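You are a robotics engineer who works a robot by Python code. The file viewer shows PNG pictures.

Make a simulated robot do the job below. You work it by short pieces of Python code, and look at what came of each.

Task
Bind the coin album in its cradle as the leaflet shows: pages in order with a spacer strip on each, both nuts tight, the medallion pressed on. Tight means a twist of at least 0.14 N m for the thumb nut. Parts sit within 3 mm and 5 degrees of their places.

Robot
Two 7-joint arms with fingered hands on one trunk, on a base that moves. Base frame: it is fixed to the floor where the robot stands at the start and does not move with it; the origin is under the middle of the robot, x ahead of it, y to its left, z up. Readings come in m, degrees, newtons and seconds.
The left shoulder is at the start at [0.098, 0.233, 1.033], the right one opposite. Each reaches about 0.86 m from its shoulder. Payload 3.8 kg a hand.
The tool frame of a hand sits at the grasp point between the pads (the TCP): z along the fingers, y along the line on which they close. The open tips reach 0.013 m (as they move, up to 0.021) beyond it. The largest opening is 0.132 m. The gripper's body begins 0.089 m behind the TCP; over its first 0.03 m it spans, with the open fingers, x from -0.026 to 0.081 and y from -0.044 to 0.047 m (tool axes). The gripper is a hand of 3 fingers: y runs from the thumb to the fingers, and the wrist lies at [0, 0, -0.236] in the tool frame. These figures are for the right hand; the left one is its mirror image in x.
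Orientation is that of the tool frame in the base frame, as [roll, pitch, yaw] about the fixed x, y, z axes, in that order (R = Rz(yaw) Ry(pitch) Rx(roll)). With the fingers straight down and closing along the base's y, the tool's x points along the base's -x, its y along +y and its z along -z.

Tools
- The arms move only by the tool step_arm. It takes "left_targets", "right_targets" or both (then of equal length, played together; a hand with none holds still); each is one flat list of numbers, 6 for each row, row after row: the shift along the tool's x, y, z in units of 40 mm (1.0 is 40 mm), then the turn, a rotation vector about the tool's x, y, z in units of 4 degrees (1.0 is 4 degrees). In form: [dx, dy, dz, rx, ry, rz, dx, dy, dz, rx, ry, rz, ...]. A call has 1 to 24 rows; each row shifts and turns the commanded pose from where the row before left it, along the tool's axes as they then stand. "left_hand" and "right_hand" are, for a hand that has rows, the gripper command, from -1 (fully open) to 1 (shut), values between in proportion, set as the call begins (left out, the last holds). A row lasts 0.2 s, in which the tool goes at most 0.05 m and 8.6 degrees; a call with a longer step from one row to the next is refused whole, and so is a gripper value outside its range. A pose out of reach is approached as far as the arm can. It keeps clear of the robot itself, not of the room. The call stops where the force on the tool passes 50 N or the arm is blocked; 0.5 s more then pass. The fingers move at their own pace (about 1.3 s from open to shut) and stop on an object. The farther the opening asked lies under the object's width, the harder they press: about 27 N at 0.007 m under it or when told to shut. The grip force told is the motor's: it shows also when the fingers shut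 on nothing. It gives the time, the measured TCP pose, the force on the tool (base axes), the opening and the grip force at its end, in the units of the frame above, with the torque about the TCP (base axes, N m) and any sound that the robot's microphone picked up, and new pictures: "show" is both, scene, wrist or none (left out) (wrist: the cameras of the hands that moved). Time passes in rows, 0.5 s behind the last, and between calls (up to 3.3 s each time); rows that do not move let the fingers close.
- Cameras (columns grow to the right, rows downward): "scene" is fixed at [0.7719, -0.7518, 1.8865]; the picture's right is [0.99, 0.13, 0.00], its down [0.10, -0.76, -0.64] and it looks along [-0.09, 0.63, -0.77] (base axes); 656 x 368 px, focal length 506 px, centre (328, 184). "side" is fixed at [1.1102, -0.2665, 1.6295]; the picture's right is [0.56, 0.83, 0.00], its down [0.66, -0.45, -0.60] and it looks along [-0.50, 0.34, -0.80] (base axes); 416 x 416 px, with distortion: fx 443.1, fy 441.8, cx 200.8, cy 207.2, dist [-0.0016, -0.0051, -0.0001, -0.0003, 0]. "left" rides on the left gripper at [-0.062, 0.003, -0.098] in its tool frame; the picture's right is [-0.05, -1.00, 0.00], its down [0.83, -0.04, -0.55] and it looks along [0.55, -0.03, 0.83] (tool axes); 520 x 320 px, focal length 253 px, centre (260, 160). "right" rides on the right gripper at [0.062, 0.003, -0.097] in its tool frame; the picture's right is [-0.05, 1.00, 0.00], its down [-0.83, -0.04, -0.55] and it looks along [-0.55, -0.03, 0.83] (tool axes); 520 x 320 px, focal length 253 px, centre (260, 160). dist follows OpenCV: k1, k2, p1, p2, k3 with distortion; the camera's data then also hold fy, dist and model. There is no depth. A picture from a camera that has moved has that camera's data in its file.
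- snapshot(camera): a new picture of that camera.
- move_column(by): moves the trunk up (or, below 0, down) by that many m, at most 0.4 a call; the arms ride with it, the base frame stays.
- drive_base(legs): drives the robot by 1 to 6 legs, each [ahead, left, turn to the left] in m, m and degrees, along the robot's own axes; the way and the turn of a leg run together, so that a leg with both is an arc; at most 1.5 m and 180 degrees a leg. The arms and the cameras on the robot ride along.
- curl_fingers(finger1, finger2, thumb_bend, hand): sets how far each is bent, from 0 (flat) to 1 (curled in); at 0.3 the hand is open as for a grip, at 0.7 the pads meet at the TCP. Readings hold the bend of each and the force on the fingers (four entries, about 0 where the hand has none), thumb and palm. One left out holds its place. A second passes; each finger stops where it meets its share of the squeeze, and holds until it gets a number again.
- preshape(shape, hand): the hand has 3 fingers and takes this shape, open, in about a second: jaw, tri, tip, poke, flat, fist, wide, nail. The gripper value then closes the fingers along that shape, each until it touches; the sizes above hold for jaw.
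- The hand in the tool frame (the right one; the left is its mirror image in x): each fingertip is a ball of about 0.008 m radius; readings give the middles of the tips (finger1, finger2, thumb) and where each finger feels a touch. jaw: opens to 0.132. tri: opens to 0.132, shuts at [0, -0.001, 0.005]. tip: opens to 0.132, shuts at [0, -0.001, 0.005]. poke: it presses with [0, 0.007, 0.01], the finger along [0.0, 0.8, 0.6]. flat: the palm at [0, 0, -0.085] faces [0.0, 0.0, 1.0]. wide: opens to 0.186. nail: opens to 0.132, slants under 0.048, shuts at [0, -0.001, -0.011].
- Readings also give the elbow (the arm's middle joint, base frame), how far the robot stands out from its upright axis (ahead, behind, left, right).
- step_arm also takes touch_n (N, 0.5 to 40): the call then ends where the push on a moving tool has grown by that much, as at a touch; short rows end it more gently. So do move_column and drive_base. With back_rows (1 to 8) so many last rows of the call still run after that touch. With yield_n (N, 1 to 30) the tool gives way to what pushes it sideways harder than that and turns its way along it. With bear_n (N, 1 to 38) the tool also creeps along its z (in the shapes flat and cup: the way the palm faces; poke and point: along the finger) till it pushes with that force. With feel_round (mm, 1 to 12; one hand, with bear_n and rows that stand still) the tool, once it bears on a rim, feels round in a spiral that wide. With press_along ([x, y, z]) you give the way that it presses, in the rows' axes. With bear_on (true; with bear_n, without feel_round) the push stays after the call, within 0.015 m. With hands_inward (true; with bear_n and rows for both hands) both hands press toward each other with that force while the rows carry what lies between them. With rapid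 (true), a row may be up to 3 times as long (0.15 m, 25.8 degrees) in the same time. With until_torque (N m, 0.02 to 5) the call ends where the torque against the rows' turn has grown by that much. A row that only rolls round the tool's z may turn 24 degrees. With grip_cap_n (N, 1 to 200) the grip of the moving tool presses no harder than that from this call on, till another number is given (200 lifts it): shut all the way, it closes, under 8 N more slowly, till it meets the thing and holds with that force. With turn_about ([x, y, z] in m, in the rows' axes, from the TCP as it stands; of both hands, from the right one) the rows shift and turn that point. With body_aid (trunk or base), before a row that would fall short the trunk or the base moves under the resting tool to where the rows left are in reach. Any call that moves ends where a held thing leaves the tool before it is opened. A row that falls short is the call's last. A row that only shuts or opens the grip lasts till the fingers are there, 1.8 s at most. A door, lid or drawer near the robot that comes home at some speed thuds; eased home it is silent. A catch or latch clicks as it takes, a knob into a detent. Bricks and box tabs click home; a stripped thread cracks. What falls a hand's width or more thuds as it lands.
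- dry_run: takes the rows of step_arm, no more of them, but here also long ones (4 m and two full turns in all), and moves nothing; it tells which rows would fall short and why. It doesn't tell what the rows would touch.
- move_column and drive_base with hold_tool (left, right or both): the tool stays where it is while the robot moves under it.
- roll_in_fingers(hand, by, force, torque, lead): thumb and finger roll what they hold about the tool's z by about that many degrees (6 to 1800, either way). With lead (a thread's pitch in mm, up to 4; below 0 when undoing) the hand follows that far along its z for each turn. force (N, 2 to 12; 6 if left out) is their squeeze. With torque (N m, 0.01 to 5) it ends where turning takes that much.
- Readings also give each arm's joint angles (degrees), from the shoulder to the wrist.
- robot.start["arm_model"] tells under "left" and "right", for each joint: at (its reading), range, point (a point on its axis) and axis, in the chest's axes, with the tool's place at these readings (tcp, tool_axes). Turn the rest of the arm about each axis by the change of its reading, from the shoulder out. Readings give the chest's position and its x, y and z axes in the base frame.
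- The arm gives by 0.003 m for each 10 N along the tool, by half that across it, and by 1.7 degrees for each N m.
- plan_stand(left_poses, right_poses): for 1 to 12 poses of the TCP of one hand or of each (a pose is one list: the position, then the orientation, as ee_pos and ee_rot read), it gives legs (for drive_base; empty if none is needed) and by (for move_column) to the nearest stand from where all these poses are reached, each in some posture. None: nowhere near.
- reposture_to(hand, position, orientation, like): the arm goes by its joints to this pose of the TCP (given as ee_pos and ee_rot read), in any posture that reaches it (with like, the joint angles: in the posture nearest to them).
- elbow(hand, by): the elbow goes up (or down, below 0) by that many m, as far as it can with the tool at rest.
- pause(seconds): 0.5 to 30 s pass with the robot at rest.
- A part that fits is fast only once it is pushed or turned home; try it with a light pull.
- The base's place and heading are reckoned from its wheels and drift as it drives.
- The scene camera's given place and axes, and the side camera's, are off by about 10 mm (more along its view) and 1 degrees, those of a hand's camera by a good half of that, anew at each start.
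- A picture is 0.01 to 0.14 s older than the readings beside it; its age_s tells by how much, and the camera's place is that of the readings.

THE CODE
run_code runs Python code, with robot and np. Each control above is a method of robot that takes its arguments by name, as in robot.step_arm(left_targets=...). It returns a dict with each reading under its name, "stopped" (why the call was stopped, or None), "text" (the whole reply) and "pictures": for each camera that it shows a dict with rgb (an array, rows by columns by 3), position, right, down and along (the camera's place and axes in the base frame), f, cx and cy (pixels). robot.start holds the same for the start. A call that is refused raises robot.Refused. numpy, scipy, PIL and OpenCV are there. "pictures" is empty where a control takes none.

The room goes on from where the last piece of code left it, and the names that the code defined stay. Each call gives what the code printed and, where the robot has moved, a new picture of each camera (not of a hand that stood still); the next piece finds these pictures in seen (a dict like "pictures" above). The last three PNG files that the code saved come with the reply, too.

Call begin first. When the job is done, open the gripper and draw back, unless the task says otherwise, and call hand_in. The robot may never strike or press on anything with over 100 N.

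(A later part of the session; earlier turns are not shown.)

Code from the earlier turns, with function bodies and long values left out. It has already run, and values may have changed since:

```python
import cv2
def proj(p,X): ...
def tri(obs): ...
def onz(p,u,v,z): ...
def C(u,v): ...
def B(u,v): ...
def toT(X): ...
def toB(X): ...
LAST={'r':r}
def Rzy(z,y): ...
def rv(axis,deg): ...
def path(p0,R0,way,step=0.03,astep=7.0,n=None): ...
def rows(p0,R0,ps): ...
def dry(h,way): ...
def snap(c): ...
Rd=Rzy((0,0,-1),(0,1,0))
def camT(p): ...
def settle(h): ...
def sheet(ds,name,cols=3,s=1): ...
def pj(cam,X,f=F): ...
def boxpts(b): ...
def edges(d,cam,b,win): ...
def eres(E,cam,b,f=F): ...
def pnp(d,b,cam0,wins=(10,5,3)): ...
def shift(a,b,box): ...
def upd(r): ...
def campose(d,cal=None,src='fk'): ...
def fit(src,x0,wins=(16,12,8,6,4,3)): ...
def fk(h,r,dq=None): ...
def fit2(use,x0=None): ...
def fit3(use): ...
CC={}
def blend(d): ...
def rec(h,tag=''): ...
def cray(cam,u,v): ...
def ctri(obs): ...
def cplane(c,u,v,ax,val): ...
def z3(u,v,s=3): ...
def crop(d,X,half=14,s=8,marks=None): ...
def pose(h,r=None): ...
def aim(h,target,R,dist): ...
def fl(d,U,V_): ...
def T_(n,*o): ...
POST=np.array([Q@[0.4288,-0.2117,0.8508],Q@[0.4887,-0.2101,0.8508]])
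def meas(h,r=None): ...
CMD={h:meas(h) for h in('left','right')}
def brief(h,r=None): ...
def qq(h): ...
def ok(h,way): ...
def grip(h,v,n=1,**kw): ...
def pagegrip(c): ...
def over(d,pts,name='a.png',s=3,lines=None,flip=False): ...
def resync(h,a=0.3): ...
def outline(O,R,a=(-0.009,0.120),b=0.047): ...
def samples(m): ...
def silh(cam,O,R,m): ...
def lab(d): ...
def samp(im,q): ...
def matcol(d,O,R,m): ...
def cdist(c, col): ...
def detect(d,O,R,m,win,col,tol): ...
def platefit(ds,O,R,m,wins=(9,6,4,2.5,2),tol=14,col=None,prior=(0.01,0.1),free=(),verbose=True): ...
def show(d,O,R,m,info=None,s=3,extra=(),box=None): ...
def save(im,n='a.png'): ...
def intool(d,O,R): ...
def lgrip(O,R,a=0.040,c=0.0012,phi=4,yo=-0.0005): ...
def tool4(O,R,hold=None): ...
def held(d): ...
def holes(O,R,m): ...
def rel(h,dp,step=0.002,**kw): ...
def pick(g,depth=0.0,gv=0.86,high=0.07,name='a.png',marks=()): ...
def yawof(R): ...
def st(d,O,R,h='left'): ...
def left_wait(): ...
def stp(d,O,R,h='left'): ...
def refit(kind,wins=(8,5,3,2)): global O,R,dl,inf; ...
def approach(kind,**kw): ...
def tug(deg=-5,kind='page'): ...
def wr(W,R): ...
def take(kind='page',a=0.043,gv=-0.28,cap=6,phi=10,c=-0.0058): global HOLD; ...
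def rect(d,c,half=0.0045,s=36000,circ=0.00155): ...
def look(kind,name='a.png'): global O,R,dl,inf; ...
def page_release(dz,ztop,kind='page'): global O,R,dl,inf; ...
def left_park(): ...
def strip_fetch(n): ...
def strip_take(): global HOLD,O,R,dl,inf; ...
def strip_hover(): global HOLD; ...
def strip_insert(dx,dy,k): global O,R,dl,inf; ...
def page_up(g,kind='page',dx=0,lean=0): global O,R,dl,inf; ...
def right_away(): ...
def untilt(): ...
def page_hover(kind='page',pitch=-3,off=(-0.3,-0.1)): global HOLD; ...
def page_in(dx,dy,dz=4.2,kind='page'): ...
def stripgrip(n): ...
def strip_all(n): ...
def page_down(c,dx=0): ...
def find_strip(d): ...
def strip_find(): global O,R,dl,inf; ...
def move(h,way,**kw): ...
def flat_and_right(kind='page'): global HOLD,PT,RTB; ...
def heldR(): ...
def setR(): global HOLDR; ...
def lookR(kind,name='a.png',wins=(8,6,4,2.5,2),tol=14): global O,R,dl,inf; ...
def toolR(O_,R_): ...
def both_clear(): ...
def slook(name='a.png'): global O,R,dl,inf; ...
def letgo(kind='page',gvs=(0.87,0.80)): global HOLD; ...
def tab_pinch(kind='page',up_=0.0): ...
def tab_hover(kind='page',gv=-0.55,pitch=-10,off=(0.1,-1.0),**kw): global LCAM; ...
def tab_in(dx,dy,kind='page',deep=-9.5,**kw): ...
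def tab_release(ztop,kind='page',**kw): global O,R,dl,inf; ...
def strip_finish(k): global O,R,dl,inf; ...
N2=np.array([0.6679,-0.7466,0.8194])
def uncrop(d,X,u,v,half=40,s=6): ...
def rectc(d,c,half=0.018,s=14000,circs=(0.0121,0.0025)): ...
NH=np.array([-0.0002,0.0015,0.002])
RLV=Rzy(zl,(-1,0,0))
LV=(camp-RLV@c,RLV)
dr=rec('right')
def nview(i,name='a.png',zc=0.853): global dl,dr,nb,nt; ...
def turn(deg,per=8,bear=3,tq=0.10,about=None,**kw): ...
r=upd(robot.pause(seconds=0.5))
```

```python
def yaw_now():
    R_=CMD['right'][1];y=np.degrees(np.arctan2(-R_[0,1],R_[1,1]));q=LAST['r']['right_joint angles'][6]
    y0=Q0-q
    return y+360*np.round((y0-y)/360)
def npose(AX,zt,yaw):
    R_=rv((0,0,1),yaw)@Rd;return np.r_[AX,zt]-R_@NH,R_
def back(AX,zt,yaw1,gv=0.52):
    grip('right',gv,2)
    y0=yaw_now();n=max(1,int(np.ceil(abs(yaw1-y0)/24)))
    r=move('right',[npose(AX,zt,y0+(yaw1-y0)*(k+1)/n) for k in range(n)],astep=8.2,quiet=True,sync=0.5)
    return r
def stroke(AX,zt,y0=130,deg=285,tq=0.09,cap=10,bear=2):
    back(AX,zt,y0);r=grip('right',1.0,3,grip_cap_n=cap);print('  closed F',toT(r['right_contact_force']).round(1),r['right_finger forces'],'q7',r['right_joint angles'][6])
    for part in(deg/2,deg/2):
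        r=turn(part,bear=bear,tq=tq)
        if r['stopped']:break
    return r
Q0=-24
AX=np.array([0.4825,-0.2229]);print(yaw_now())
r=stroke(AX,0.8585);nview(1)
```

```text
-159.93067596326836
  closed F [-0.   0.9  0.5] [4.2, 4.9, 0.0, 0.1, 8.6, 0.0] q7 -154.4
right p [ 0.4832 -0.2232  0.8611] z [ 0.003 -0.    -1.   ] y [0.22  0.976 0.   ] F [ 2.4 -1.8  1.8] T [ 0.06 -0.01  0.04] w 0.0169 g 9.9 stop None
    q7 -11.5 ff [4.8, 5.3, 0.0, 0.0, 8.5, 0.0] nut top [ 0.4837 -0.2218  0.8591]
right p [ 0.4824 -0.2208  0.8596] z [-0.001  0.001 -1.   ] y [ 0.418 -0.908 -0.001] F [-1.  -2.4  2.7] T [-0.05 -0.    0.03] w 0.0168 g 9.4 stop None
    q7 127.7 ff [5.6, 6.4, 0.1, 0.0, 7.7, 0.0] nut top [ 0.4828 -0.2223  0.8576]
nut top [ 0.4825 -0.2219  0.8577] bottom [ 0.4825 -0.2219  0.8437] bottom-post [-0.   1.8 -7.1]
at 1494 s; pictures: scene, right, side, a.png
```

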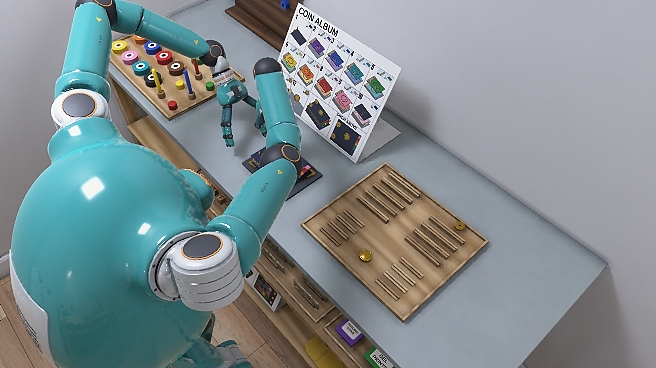

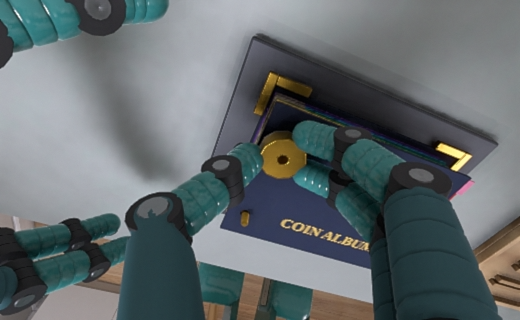

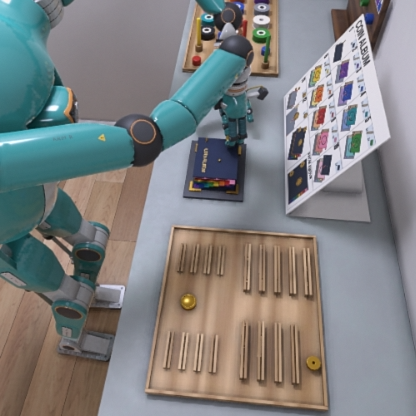

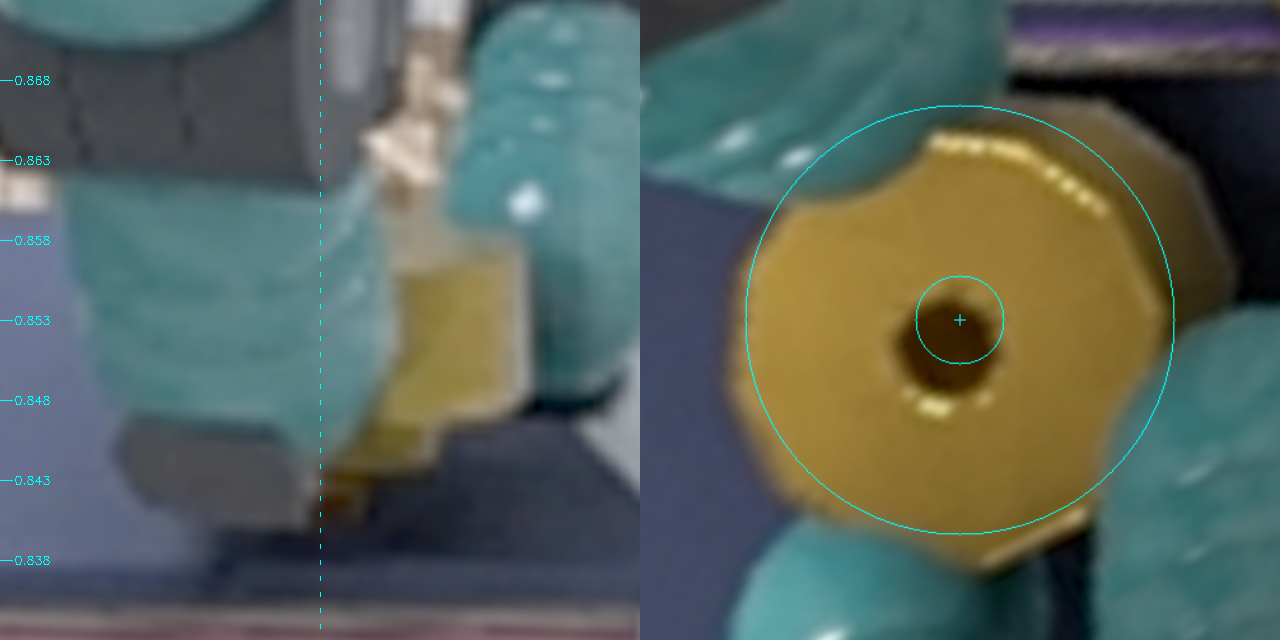

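```python
zt=0.8578
for k in range(3):
    r=stroke(AX,zt);qq('right')
    if r['stopped']:break
    zt-=0.00064
nview(1)
```

```text
closed F [ 0.3  1.5 -0.3] [4.7, 3.8, 0.1, 0.0, 9.6, 0.0] q7 -154.8
right p [ 0.4822 -0.2238  0.858 ] z [ 0.006  0.002 -1.   ] y [0.223 0.975 0.003] F [-0.7 -3.6  2.6] T [0.02 0.01 0.04] w 0.0158 g 10.1 stop None
    q7 -13.1 ff [5.4, 4.2, 0.0, 0.1, 10.7, 0.0] nut top [ 0.4827 -0.2224  0.856 ]
right p [ 0.4823 -0.22    0.8574] z [ 0.004  0.003 -1.   ] y [ 0.416 -0.909 -0.001] F [-0.2  0.3  1.9] T [0.   0.   0.05] w 0.0154 g 10.2 stop None
    q7 123.7 ff [6.8, 5.0, 0.1, 0.0, 9.1, 0.0] nut top [ 0.4828 -0.2214  0.8554]
    q [92.0, -11.1, -36.6, 42.8, 41.6, -100.7, 123.7] elbow [ 0.311 -0.463  1.06 ]
  closed F [ 0.9  1.7 -0.5] [4.5, 4.5, 0.0, 0.0, 10.5, 0.1] q7 -155.8
right p [ 0.4811 -0.2235  0.8571] z [-0.003  0.002 -1.   ] y [0.214 0.977 0.002] F [-1.4  1.   2.3] T [-0.02  0.02  0.02] w 0.0161 g 9.9 stop None
    q7 -15.9 ff [6.2, 5.1, 0.0, 0.0, 8.9, 0.0] nut top [ 0.4816 -0.2221  0.8551]
right p [ 0.4822 -0.2204  0.8559] z [ 0.     0.004 -1.   ] y [ 0.426 -0.905 -0.004] F [1.1 1.2 2.3] T [ 0.   -0.04  0.03] w 0.0161 g 10.2 stop None
    q7 119.0 ff [5.8, 5.2, 0.1, 0.1, 9.5, 0.0] nut top [ 0.4827 -0.2219  0.8539]
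    q [89.5, -14.7, -26.1, 42.7, 29.5, -103.4, 119.0] elbow [ 0.297 -0.451  1.048]
  closed F [-0.4 -0.5 -0.3] [3.2, 2.7, 0.1, 0.0, 5.6, 0.0] q7 -156.0
right p [ 0.4815 -0.2241  0.857 ] z [ 0.002  0.001 -1.   ] y [0.217 0.976 0.001] F [-1.3  2.6  2.3] T [0.05 0.02 0.02] w 0.0175 g 9.7 stop None
    q7 -16.4 ff [6.0, 5.3, 0.0, 0.0, 7.6, 0.1] nut top [ 0.482  -0.2227  0.855 ]
right p [ 0.4834 -0.2225  0.8568] z [ 0.002 -0.007 -1.   ] y [ 0.419 -0.908  0.007] F [0.7 2.2 3.2] T [-0.02  0.01 -0.02] w 0.0173 g 10.1 stop None
    q7 118.2 ff [5.4, 4.7, 0.0, 0.1, 8.6, 0.0] nut top [ 0.4839 -0.224   0.8548]
    q [89.2, -16.0, -23.2, 42.1, 25.7, -104.2, 118.2] elbow [ 0.3   -0.449  1.044]
nut top [ 0.4832 -0.2237  0.8546] bottom [ 0.4832 -0.2238  0.8406] bottom-post [  0.7  -0.1 -10.2]
at 1552 s; pictures: scene, side, a.png
```

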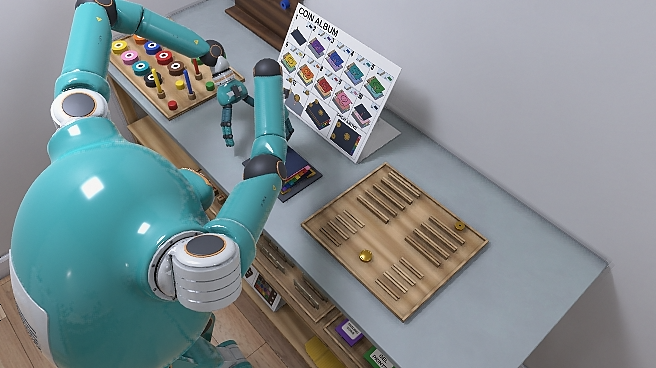

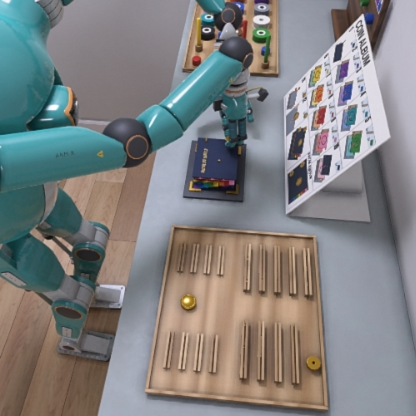

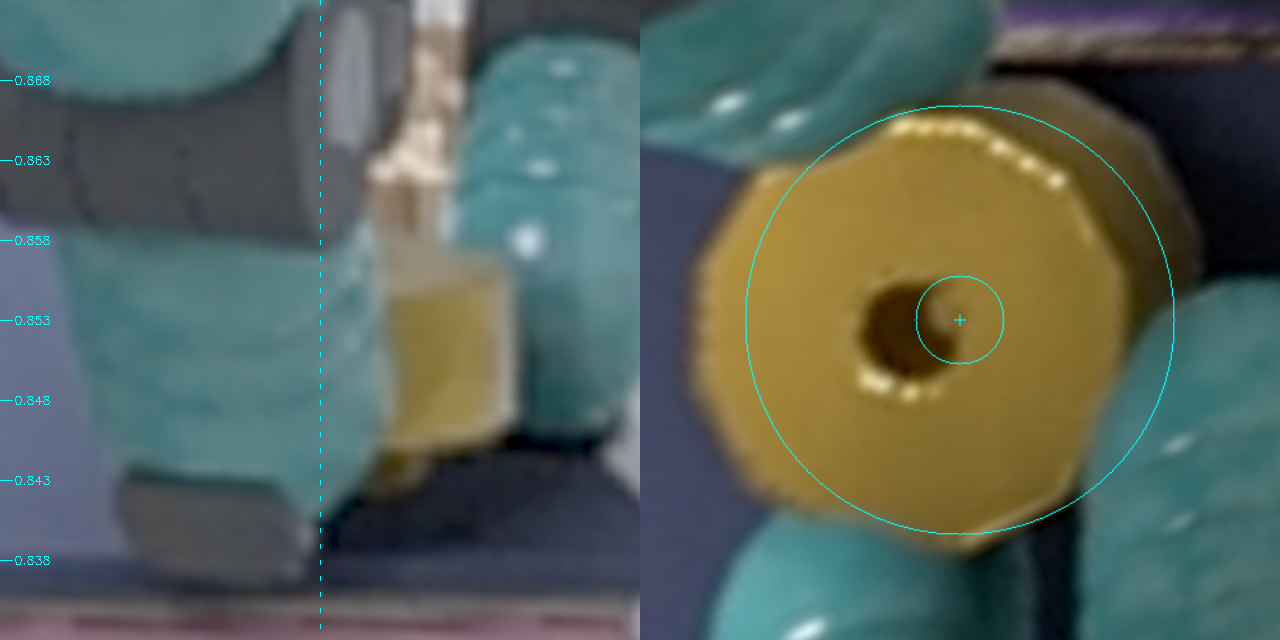

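```python
def elbow_up(zmin=1.12):
    e=toT(LAST['r']['right_elbow'])[2]
    if e<zmin-0.02:
        upd(robot.elbow(hand='right',by=float(zmin+0.02-e)));resync('right',0.5);qq('right')
grip('right',0.52,2);elbow_up()
zt=0.8563
for k in range(3):
    r=stroke(AX,zt,y0=125,deg=280,bear=1.5);qq('right')
    if r['stopped']:break
    zt-=0.0006;grip('right',0.52,2);elbow_up(1.10)
nview(1)
```

```text
q [109.0, -1.1, -82.1, 43.4, 93.3, -81.9, 131.3] elbow [ 0.337 -0.48   1.133]
  closed F [0.5 0.9 0. ] [3.4, 2.8, 0.1, 0.1, 6.7, 0.0] q7 -149.1
right p [ 0.4813 -0.225   0.8585] z [ 0.003 -0.    -1.   ] y [0.266 0.964 0.   ] F [ 1.1 -1.8  0.5] T [-0.02  0.01  0.02] w 0.0148 g 9.8 stop None
    q7 -8.1 ff [4.4, 4.7, 0.0, 0.1, 9.6, 0.0] nut top [ 0.4819 -0.2236  0.8565]
right p [ 0.4805 -0.2246  0.8577] z [ 0.001  0.003 -1.   ] y [0.656 0.755 0.003] F [-0.4 -1.3  0.9] T [-0.02 -0.    0.03] w 0.0148 g 9.4 stop stopped in row 5 (right hand): the torque grew by the amount asked; the commanded pose is now the measured one
    q7 17.6 ff [5.5, 5.0, 0.0, 0.0, 9.0, 0.1] nut top [ 0.4816 -0.2236  0.8558]
    q [103.4, -1.4, -70.8, 45.1, 80.6, -87.0, 17.6] elbow [ 0.337 -0.488  1.113]
nut top [ 0.4816 -0.2241  0.8557] bottom [ 0.4817 -0.224   0.8417] bottom-post [-0.9 -0.3 -9.1]
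at 1571 s; pictures: scene, right, side, a.png
```

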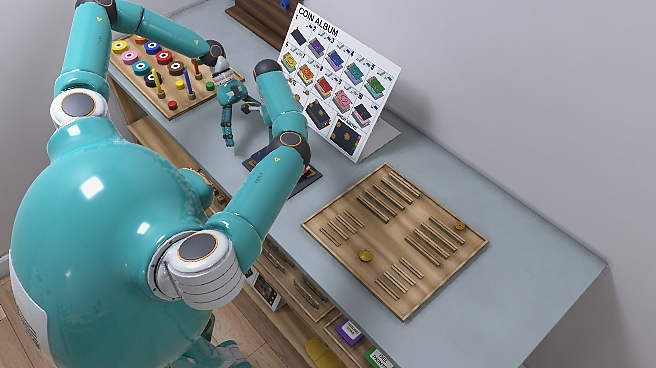

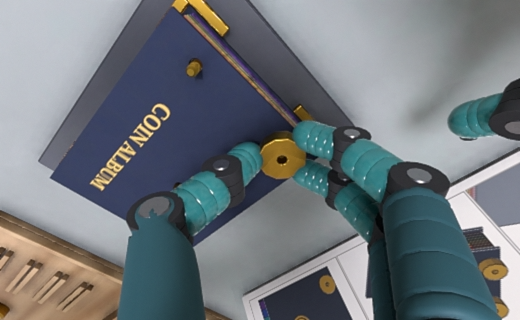

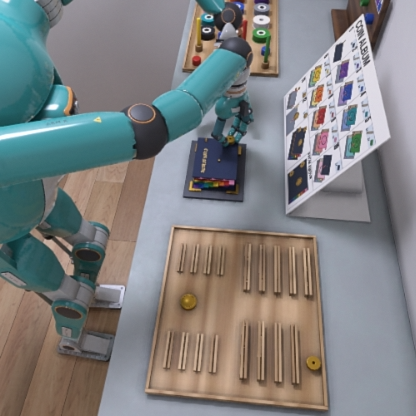

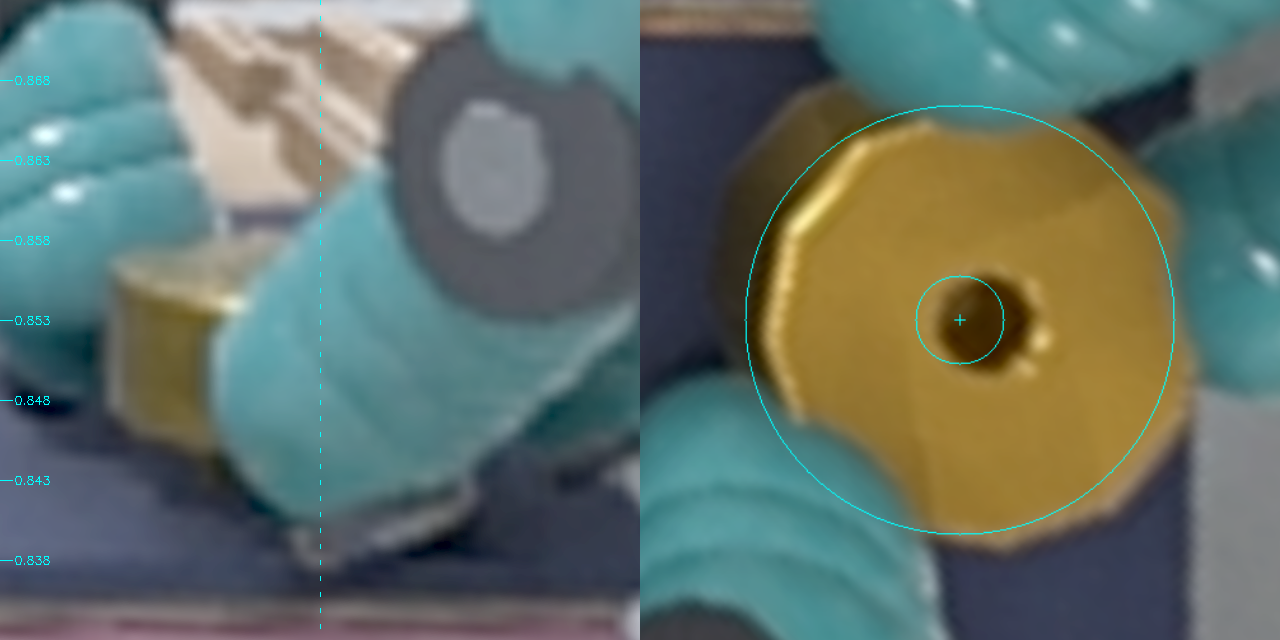

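```python
def tmean(sec=1.0,k=2):
    T=[];Fs=[]
    for i in range(k):
        r=upd(robot.pause(seconds=sec));T.append(toT(r['right_wrist_torque']));Fs.append(toT(r['right_contact_force']))
    return np.mean(T,0),np.mean(Fs,0),np.array(T)[:,2]
def probe(deg,per=2,tq=None):
    n=int(np.ceil(abs(deg)/per));kw={'until_torque':tq} if tq else {}
    r=upd(robot.step_arm(right_targets=[0,0,0,0,0,deg/n/4]*n,turn_about=[float(NH[0]),float(NH[1]),0],**kw));s=r['stopped']
    T,F_,ts=tmean(0.5,3);CMD['right']=meas('right')
    print('yaw',round(yaw_now(),1),'Tz',T[2].round(3),ts.round(2),'F',F_.round(1),'ff',LAST['r']['right_finger forces'],'stop',s and s[:60],[l for l in r['text'].split('\n') if 'sound' in l.lower() or 'crack' in l.lower()]);return T[2]
print(tmean(0.5,4))
for k in range(5):
    t=probe(6)
    if t>0.10:break
```

```text
(array([-0.0001, -0.016 ,  0.0475]), array([ 0.0812, -0.2228,  0.65  ]), array([0.05, 0.04, 0.04, 0.06]))
yaw -47.0 Tz 0.18 [0.17 0.21 0.16] F [ 0.2  0.3 -0.3] ff [8.1, 6.0, 0.1, 0.0, 10.7, 0.1] stop None []
at 1576 s; pictures: scene, right, side
```

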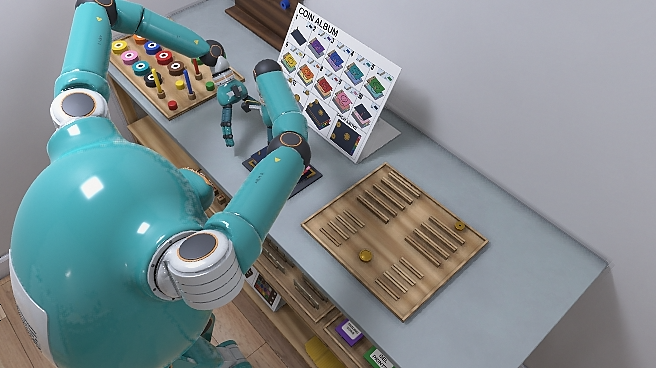

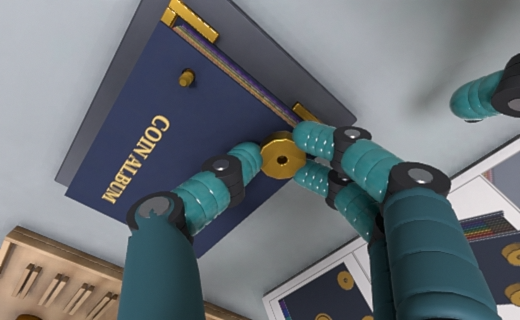

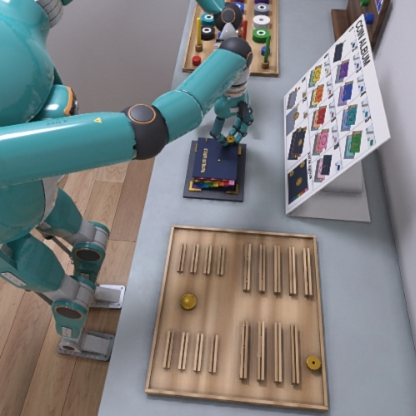

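```python
print(tmean(0.5,8));d_a=rec('right');nview(1,'b.png')
t=probe(2.0,per=1);print(tmean(0.5,8));nview(1)
```

```text
(array([ 0.0132, -0.0166,  0.1762]), array([0.7627, 0.3662, 0.2625]), array([0.19, 0.18, 0.19, 0.15, 0.17, 0.2 , 0.17, 0.16]))
nut top [ 0.482  -0.2243  0.8557] bottom [ 0.482  -0.2243  0.8417] bottom-post [-0.5 -0.5 -9.1]
yaw -48.7 Tz 0.213 [0.2  0.23 0.21] F [ 0.9 -0.1 -0. ] ff [8.4, 5.9, 0.0, 0.1, 10.8, 0.0] stop None []
(array([ 0.0176, -0.002 ,  0.1787]), array([ 0.8038, -0.1279, -0.2125]), array([0.19, 0.19, 0.17, 0.19, 0.17, 0.2 , 0.16, 0.16]))
nut top [ 0.4822 -0.224   0.856 ] bottom [ 0.4822 -0.224   0.842 ] bottom-post [-0.3 -0.3 -8.8]
at 1586 s; pictures: scene, side, b.png, a.png
```

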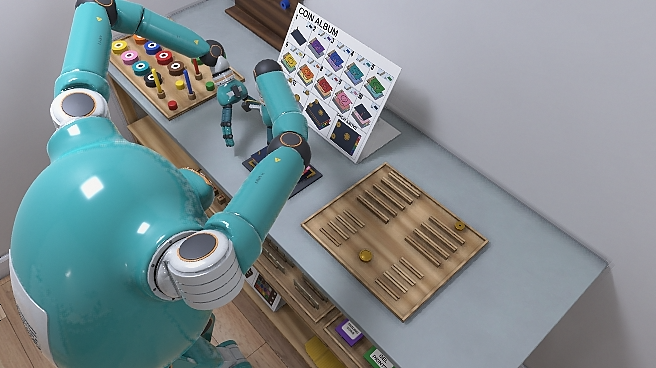

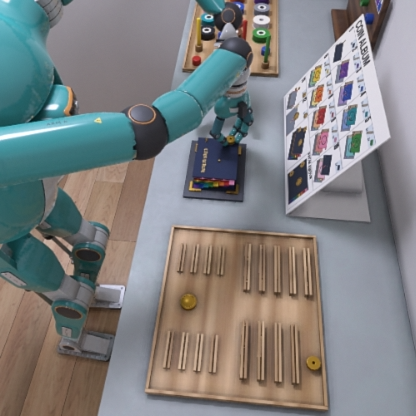

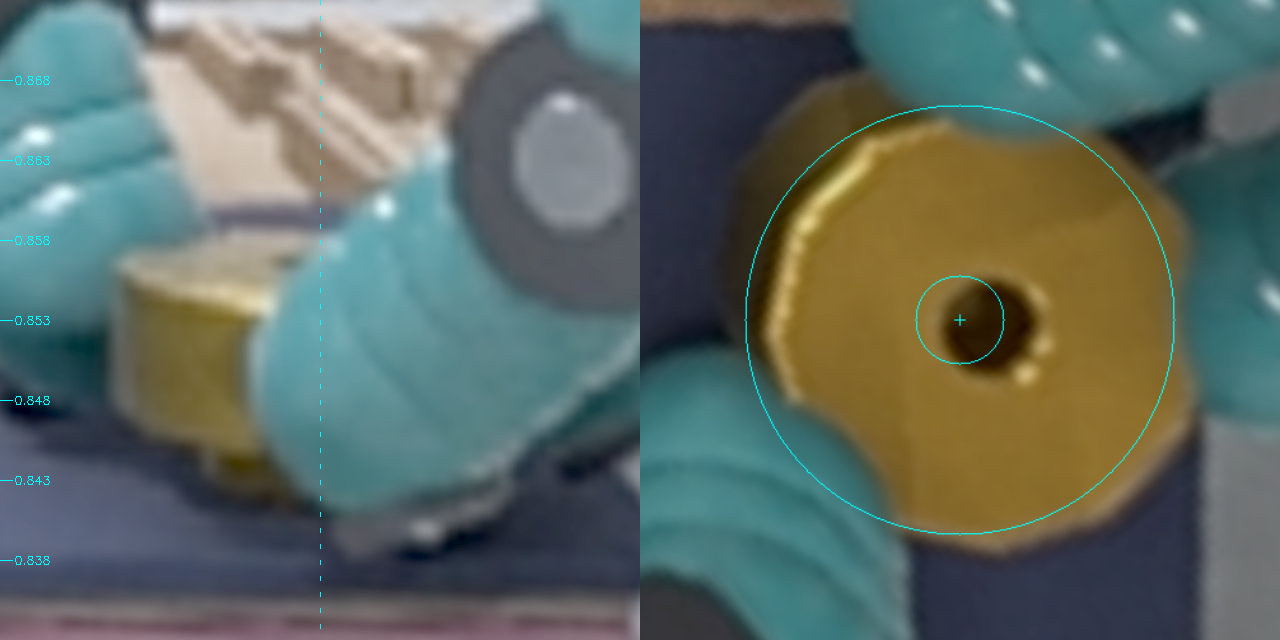

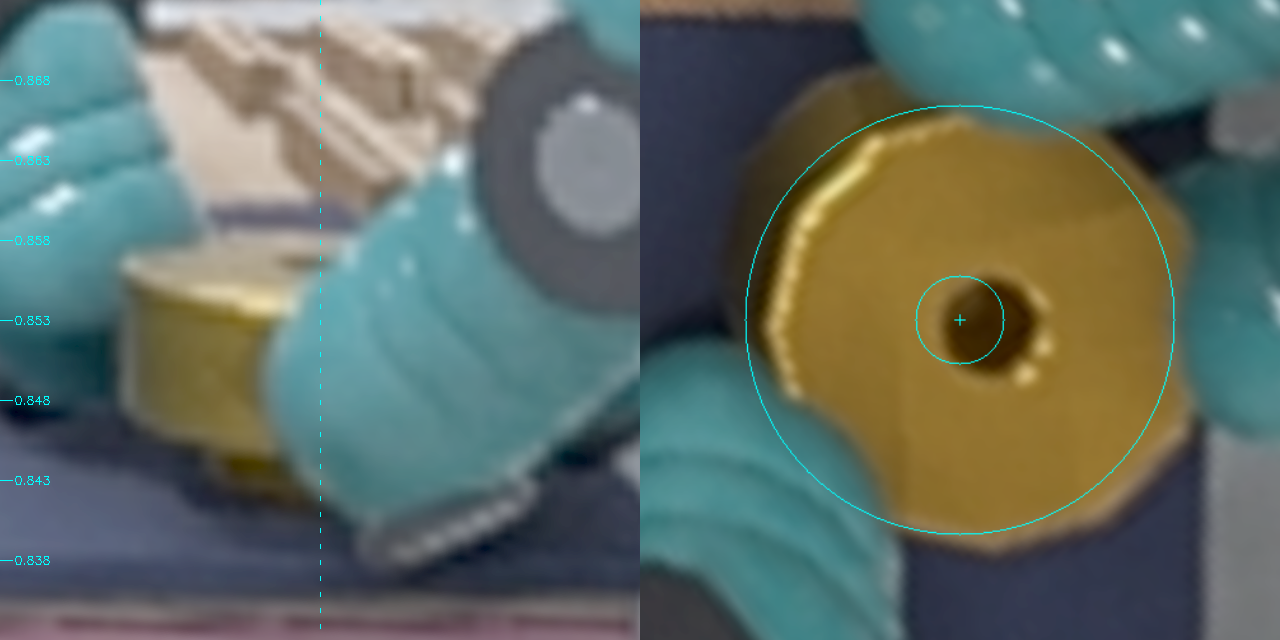

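```python
grip('right',0.5,3);print('free',tmean(0.5,6))
P,Rt=CMD['right'];move('right',[(P+[0,0,0.06],Rt),((0.48,-0.36,0.95),Rd)],quiet=True)
def lview(camp,tilt):
    zl=np.array([0,-np.sin(np.radians(tilt)),-np.cos(np.radians(tilt))]);R_=Rzy(zl,(-1,0,0));return (np.array(camp)-R_@CC['left'][0],R_)
LV2=lview([0.456,-0.095,0.853],45);print(LV2[0],ok('left',[LV2]))
pts=np.array([[0.081*-1,0,-0.089],[-0.081,0,-0.119],[-0.081,0,-0.138],[0,0,-0.236],[0,0.075,0.013]]);print(LV2[0]+pts@LV2[1].T)
```

```text
free (array([-0.0075,  0.0068,  0.005 ]), array([-0.1793,  0.0918, -0.    ]), array([ 0.01,  0.  , -0.01,  0.  ,  0.02,  0.01]))
[ 0.4548 -0.1967  0.8336] (True, 'every row is in reach')
[[ 0.4548 -0.0765  0.8393]
 [ 0.4548 -0.0553  0.8605]
 [ 0.4548 -0.0418  0.874 ]
 [ 0.4548 -0.0298  1.0005]
 [ 0.3798 -0.2059  0.8245]]
at 1593 s; pictures: scene, right, side
```

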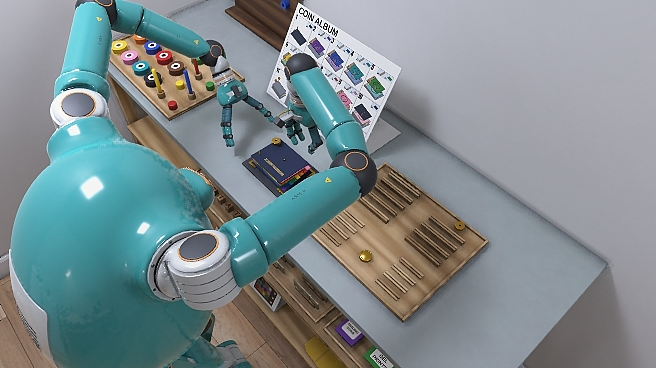

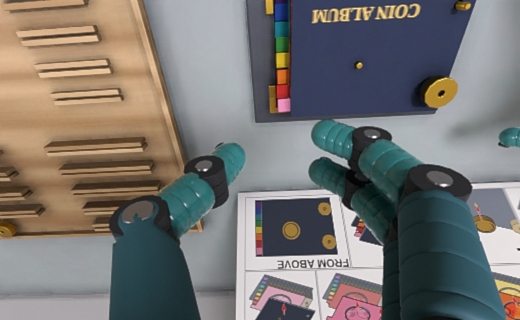

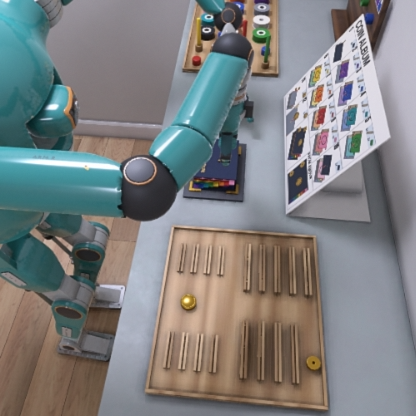

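```python
LV2=lview([0.456,-0.10,0.851],52);print(LV2[0],ok('left',[LV2]),(LV2[0]+pts@LV2[1].T)[:,2])
move('left',[LV2],step=0.006,astep=3,touch_n=3,hold=3);dl=rec('left')
def side(d,xc,zc,hx=0.05,hz=0.028,s=12000,y=None):
    g=(np.arange(int(2*hx*s))-hx*s+.5)/s;gz=(np.arange(int(2*hz*s))-hz*s+.5)/s
    X=np.stack(np.broadcast_arrays(xc+g[None,:],POST[0][1] if y is None else y,zc-gz[:,None]),-1);q=pj(d['cam'],X).astype(np.float32)
    im=cv2.remap(d['rgb'],q[...,0],q[...,1],cv2.INTER_CUBIC);im=(255*(im/255.)**0.6).astype(np.uint8);n=im.shape[0]
    for k in range(-25,26,5):y_=n//2-int(k*s/1000);cv2.line(im,(0,y_),(12,y_),(0,255,255),1);cv2.putText(im,'%.3f'%(zc+k/1000),(14,y_+4),0,0.4,(0,255,255))
    return im
save(side(dl,0.453,0.835,hx=0.062))
```

```text
[ 0.4548 -0.2033  0.8442] (True, 'every row is in reach') [0.8351 0.8536 0.8653 0.9895 0.8362]
left p [ 0.4551 -0.2025  0.8453] z [-0.001 -0.788 -0.616] y [-1.     0.002 -0.   ] F [-0.2  0.5  0. ] T [-0.02  0.01  0.01] w 0.132 g 0.2 stop None
at 1596 s; pictures: scene, left, side, a.png
```

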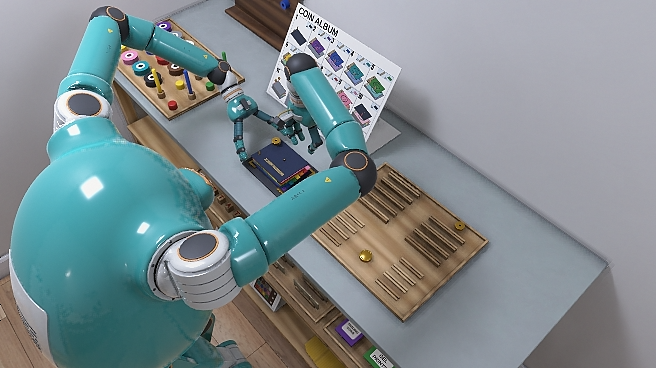

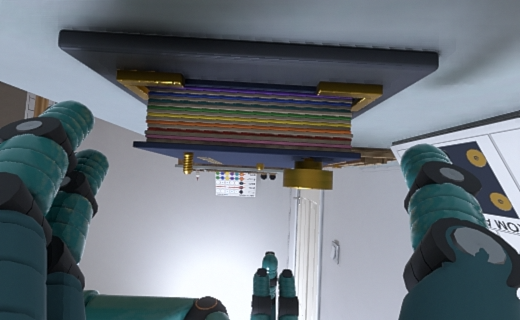

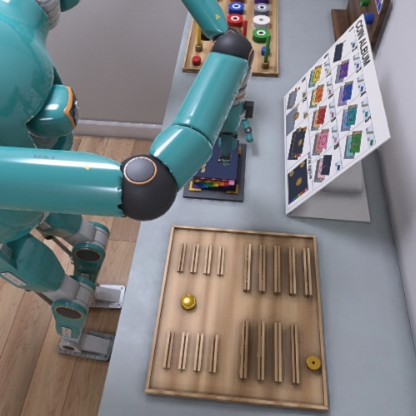

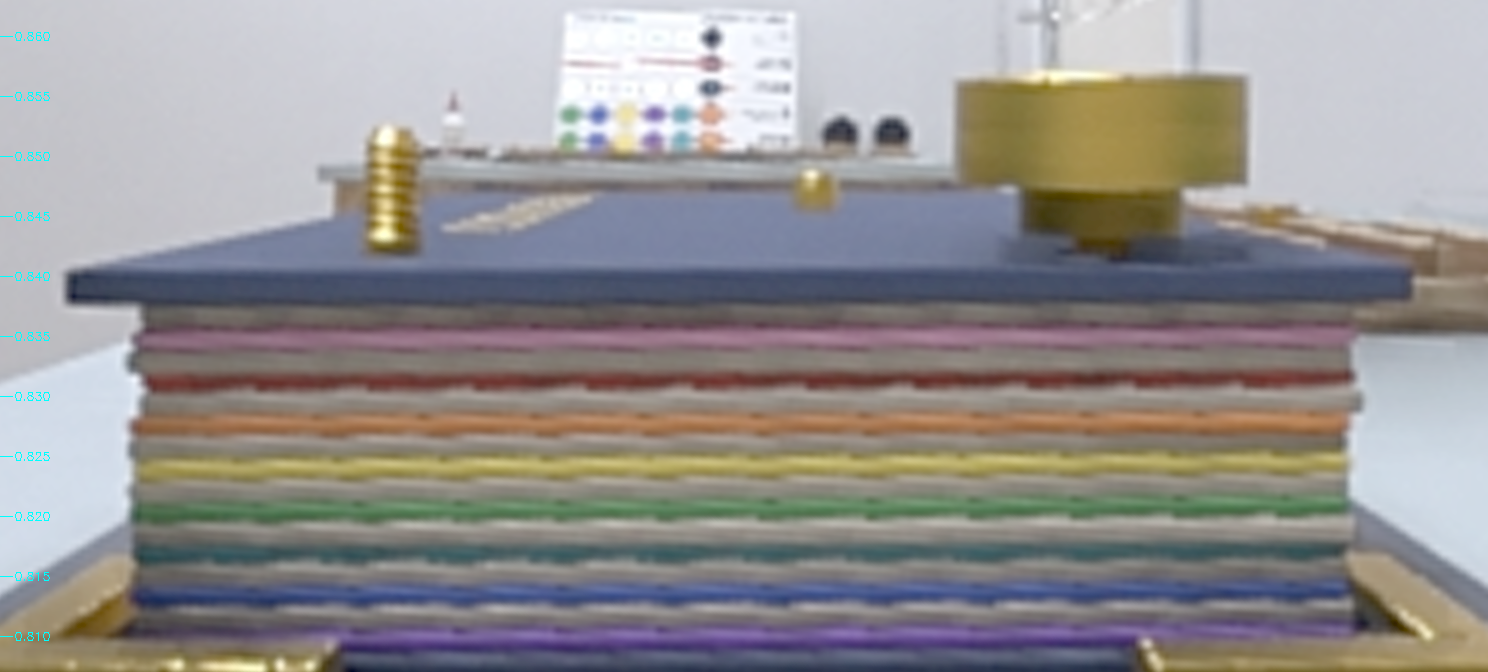

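```python
P,Rt=CMD['left'];move('left',[(P+[0,0.03,0.05],Rt),(LV[0]+[0,0.05,0.15],RLV)],quiet=True)
move('right',[((0.52,-0.60,1.0),Rd)],quiet=True)
r=upd(robot.move_column(by=-0.06))
for h in('left','right'):CMD[h]=meas(h);brief(h)
w=[(N2+[-0.03,0,0.06],Rd),(N2+[0,0,0.025],Rd),(N2+[0,0,0.001],Rd)];print(ok('right',w))
move('right',w[:1],grip=0.52,quiet=True,hold=3);qq('right');d1=rec('right')
save(rectc(d1,N2,half=0.04,s=8000))
```

```text
left p [ 0.4536 -0.1123  0.9449] z [ 0.    -0.614 -0.789] y [-1.    -0.004  0.003] F [-0.1 -0.7  0.1] T [-0.05 -0.02  0.  ] w 0.132 g 0.1 stop None
right p [ 0.519  -0.6002  0.942 ] z [-0.004 -0.006 -1.   ] y [ 0.007  1.    -0.006] F [ 0.3 -0.9 -0.6] T [ 0.01 -0.   -0.03] w 0.0315 g 0.0 stop None
(True, 'every row is in reach')
    q [98.0, 58.9, -52.9, 56.1, 80.1, -99.1, -72.9] elbow [ 0.349 -0.802  1.072]
at 1604 s; pictures: scene, right, left, side, a.png
```

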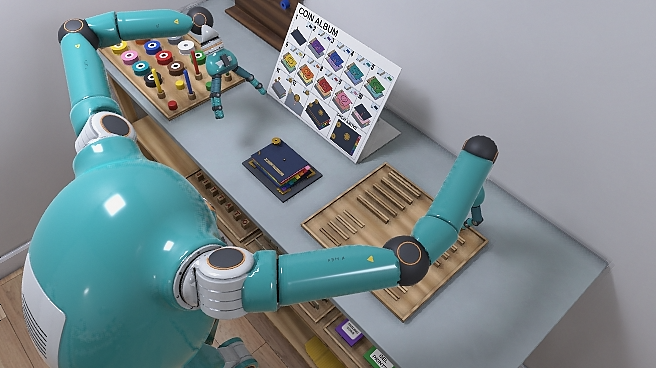

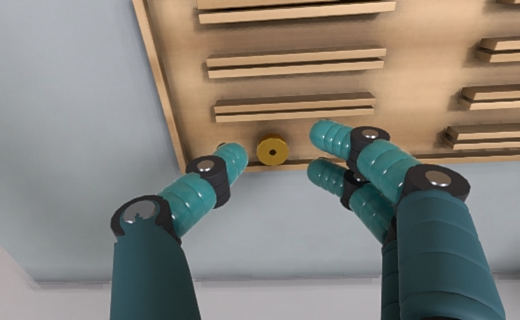

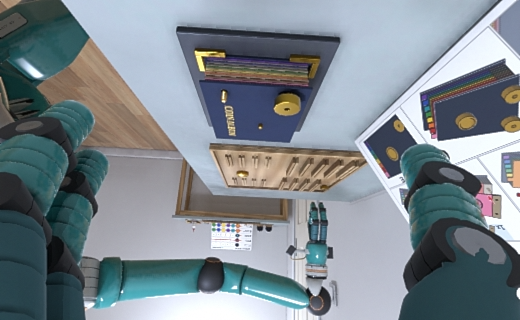

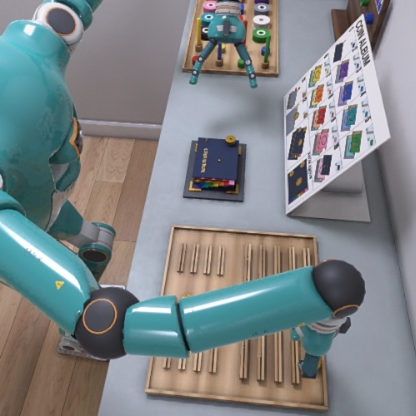

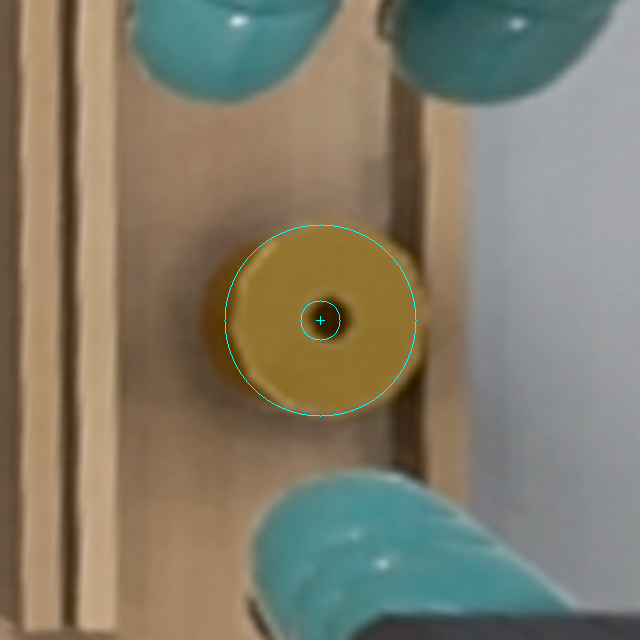

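```python
N2=np.array([0.6690,-0.7465,0.8190])
move('right',[npose(N2[:2],0.8190+0.035,12)],grip=0.55,quiet=True)
move('right',[npose(N2[:2],0.8190+0.018,12)],step=0.005,quiet=True,sync=0.6,hold=2);d1=rec('right')
save(rectc(d1,N2,half=0.03,s=10000));print(d1['Rb'].T@(N2-d1['Pb']),d1['r']['right_fingertips'])
```

```text
[0.0003 0.0011 0.0205] [[0.0121, 0.0228, 0.0045], [-0.0116, 0.0226, 0.0043], [-0.0001, -0.0235, 0.0047]]
at 1606 s; pictures: scene, right, side, a.png
```

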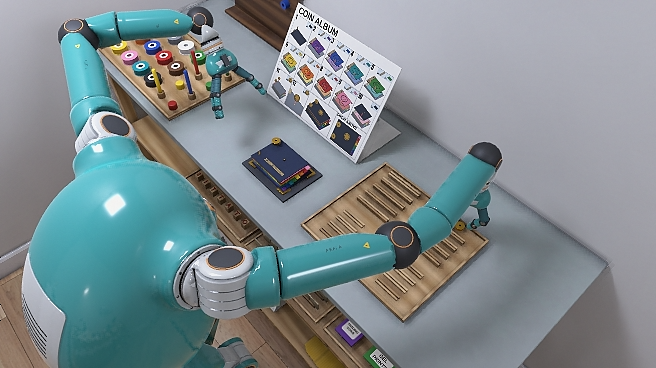

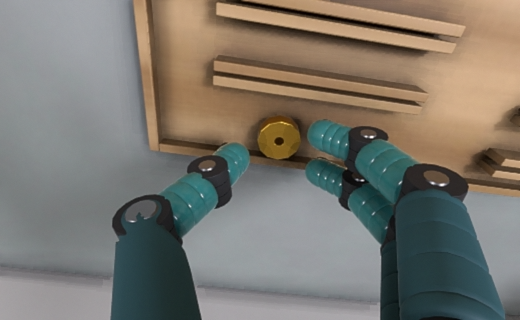

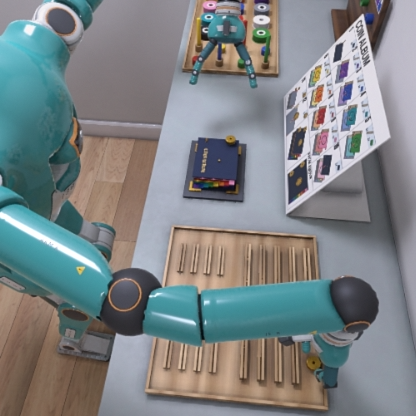

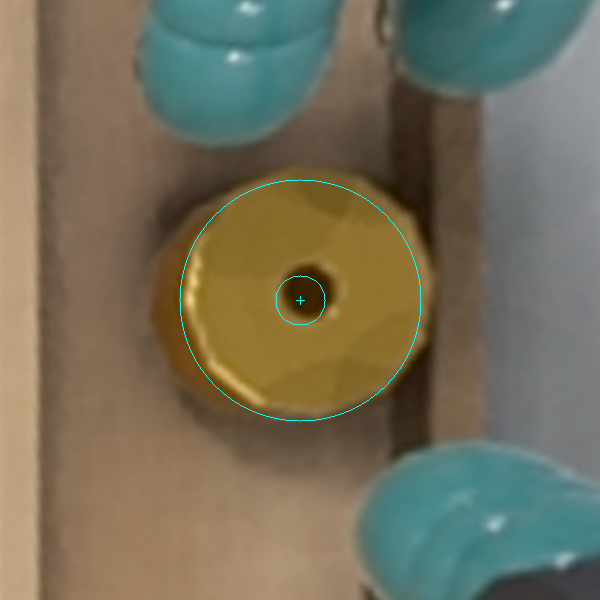

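```python
r=move('right',[npose(N2[:2]+[0.0005,0.0008],0.8192,12.5)],step=0.002,touch_n=2.5,sync=0);print(r['right_finger forces'])
if not r['stopped']:
    r=grip('right',1.0,4,grip_cap_n=10);brief('right');print(r['right_fingertips'],r['right_finger forces'],r.get('right_touch'))
    d1=rec('right')
    r=rel('right',(0,0,30),step=0.006,touch_n=5);print(r['right_fingertips'],r['right_finger forces'],r.get('right_touch'))
    d2=rec('right');sheet([rectc(d,d['Pb']+d['Rb']@NH) for d in(d1,d2)],'a.png',2)
```

```text
right p [ 0.6686 -0.7488  0.8217] z [-0.003  0.001 -1.   ] y [-0.212  0.977  0.002] F [0.5 1.  0.1] T [0.   0.03 0.02] w 0.0286 g 0.0 stop None
[0.1, 0.0, 0.0, 0.0, 0.0, 0.0]
right p [ 0.6688 -0.7488  0.8216] z [-0.002  0.001 -1.   ] y [-0.212  0.977  0.002] F [-0.2  0.1  0.6] T [-0.02 -0.02  0.02] w 0.0167 g 9.9 stop None
[[0.0113, 0.016, 0.0044], [-0.0113, 0.0157, 0.0052], [-0.0003, -0.0155, 0.0036]] [4.6, 5.5, 0.1, 0.0, 8.1, 0.0] [[0.0072, 0.0131, 0.0046], [-0.0078, 0.012, 0.0047], [0.0011, -0.0092, 0.0042]]
right p [ 0.6684 -0.7484  0.8516] z [-0.002  0.001 -1.   ] y [-0.212  0.977  0.001] F [ 1.2  0.3 -0.7] T [-0.03 -0.03  0.01] w 0.0167 g 10.4 stop None
[[0.0113, 0.016, 0.0044], [-0.0113, 0.0157, 0.0052], [-0.0003, -0.0155, 0.0036]] [4.8, 5.4, 0.1, 0.1, 8.1, 0.0] [[0.0076, 0.013, 0.0044], [-0.008, 0.0121, 0.0044], [0.0002, -0.0091, 0.0036]]
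at 1612 s; pictures: scene, right, side, a.png
```

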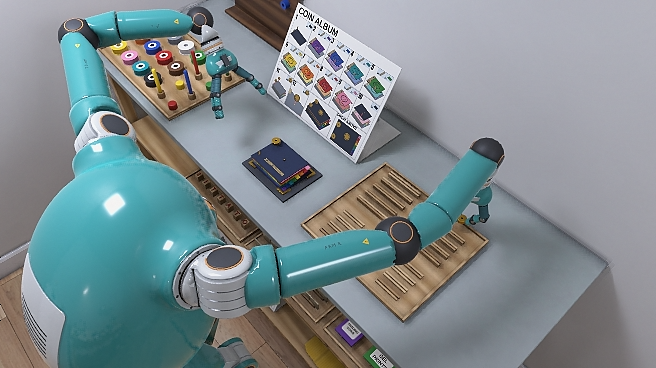

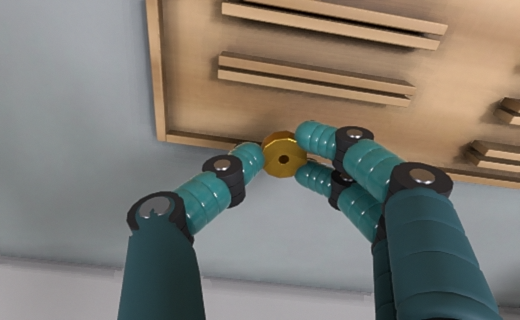

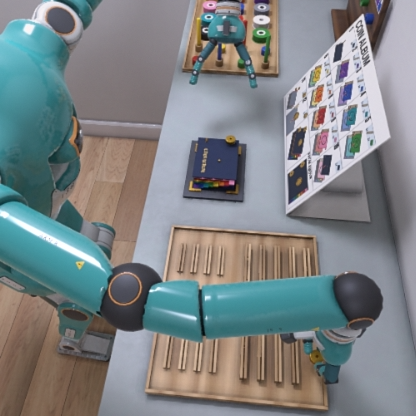

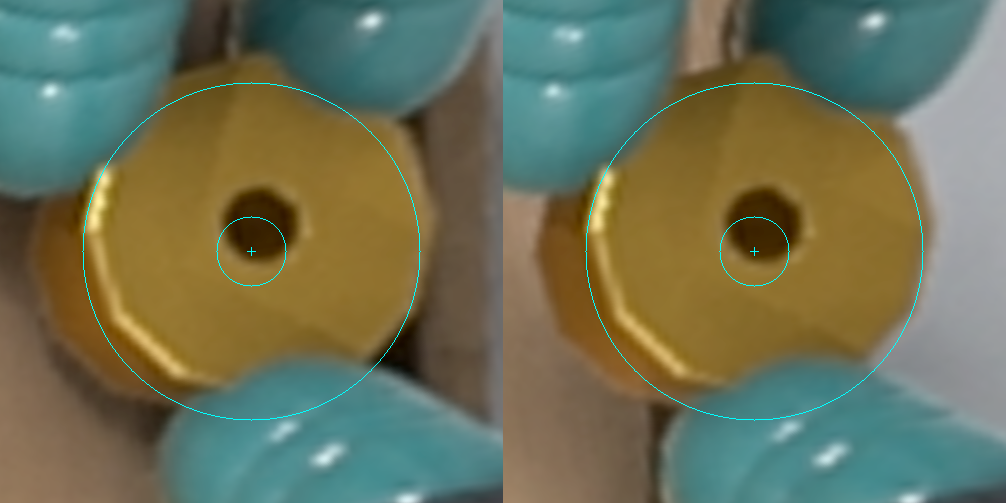

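```python
NH=np.array([-0.0011,0.0031,0.002])
move('right',[((0.52,-0.60,0.90),Rd)],quiet=True)
r=upd(robot.move_column(by=0.06))
for h in('left','right'):CMD[h]=meas(h);brief(h)
LV3=lview([0.45,-0.05,0.868],44);print(LV3[0],ok('left',[LV3]))
move('left',[(LV3[0]+[0,0.0,0.05],LV3[1])],quiet=True);move('left',[LV3],step=0.008,touch_n=3)
AX0=POST[0][:2]+[0.0003,0.001]
w=[((0.44,-0.32,0.93),Rd),npose(AX0,0.908,0)];print(ok('right',w))
move('right',w,quiet=True);move('right',[npose(AX0,0.893,0)],step=0.005,sync=0.6,hold=2);qq('right')
nview(0,zc=0.862);sheet([rect(dr,POST[0])],'b.png',1)
```

```text
left p [ 0.454  -0.1132  1.0015] z [ 0.001 -0.617 -0.787] y [-1.    -0.001 -0.001] F [0.  0.1 0.1] T [-0.03  0.   -0.01] w 0.132 g 0.0 stop None
right p [ 0.5203 -0.602   0.9584] z [-0.002  0.001 -1.   ] y [0.    1.    0.001] F [-0.2  0.2 -0.4] T [0.02 0.   0.  ] w 0.0167 g 9.7 stop None
[ 0.4488 -0.1513  0.8469] (True, 'every row is in reach')
left p [ 0.4504 -0.1517  0.8485] z [-0.004 -0.695 -0.719] y [-1.     0.001  0.005] F [0.  0.6 0.7] T [0.02 0.04 0.01] w 0.132 g 0.1 stop None
(True, 'every row is in reach')
right p [ 0.4222 -0.2265  0.8963] z [ 0.002  0.    -1.   ] y [-0.001  1.     0.   ] F [ 0.5  0.4 -0.6] T [ 0.03 -0.02  0.01] w 0.0162 g 10.1 stop None
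    q [101.6, 4.2, -65.9, 67.1, 78.1, -94.8, -8.5] elbow [ 0.351 -0.516  1.114]
nut top [ 0.4235 -0.2235  0.8947] bottom [ 0.4235 -0.2235  0.8807] bottom-post [ 0.3  0.2 29.9]
at 1624 s; pictures: scene, right, left, side, a.png, b.png
```

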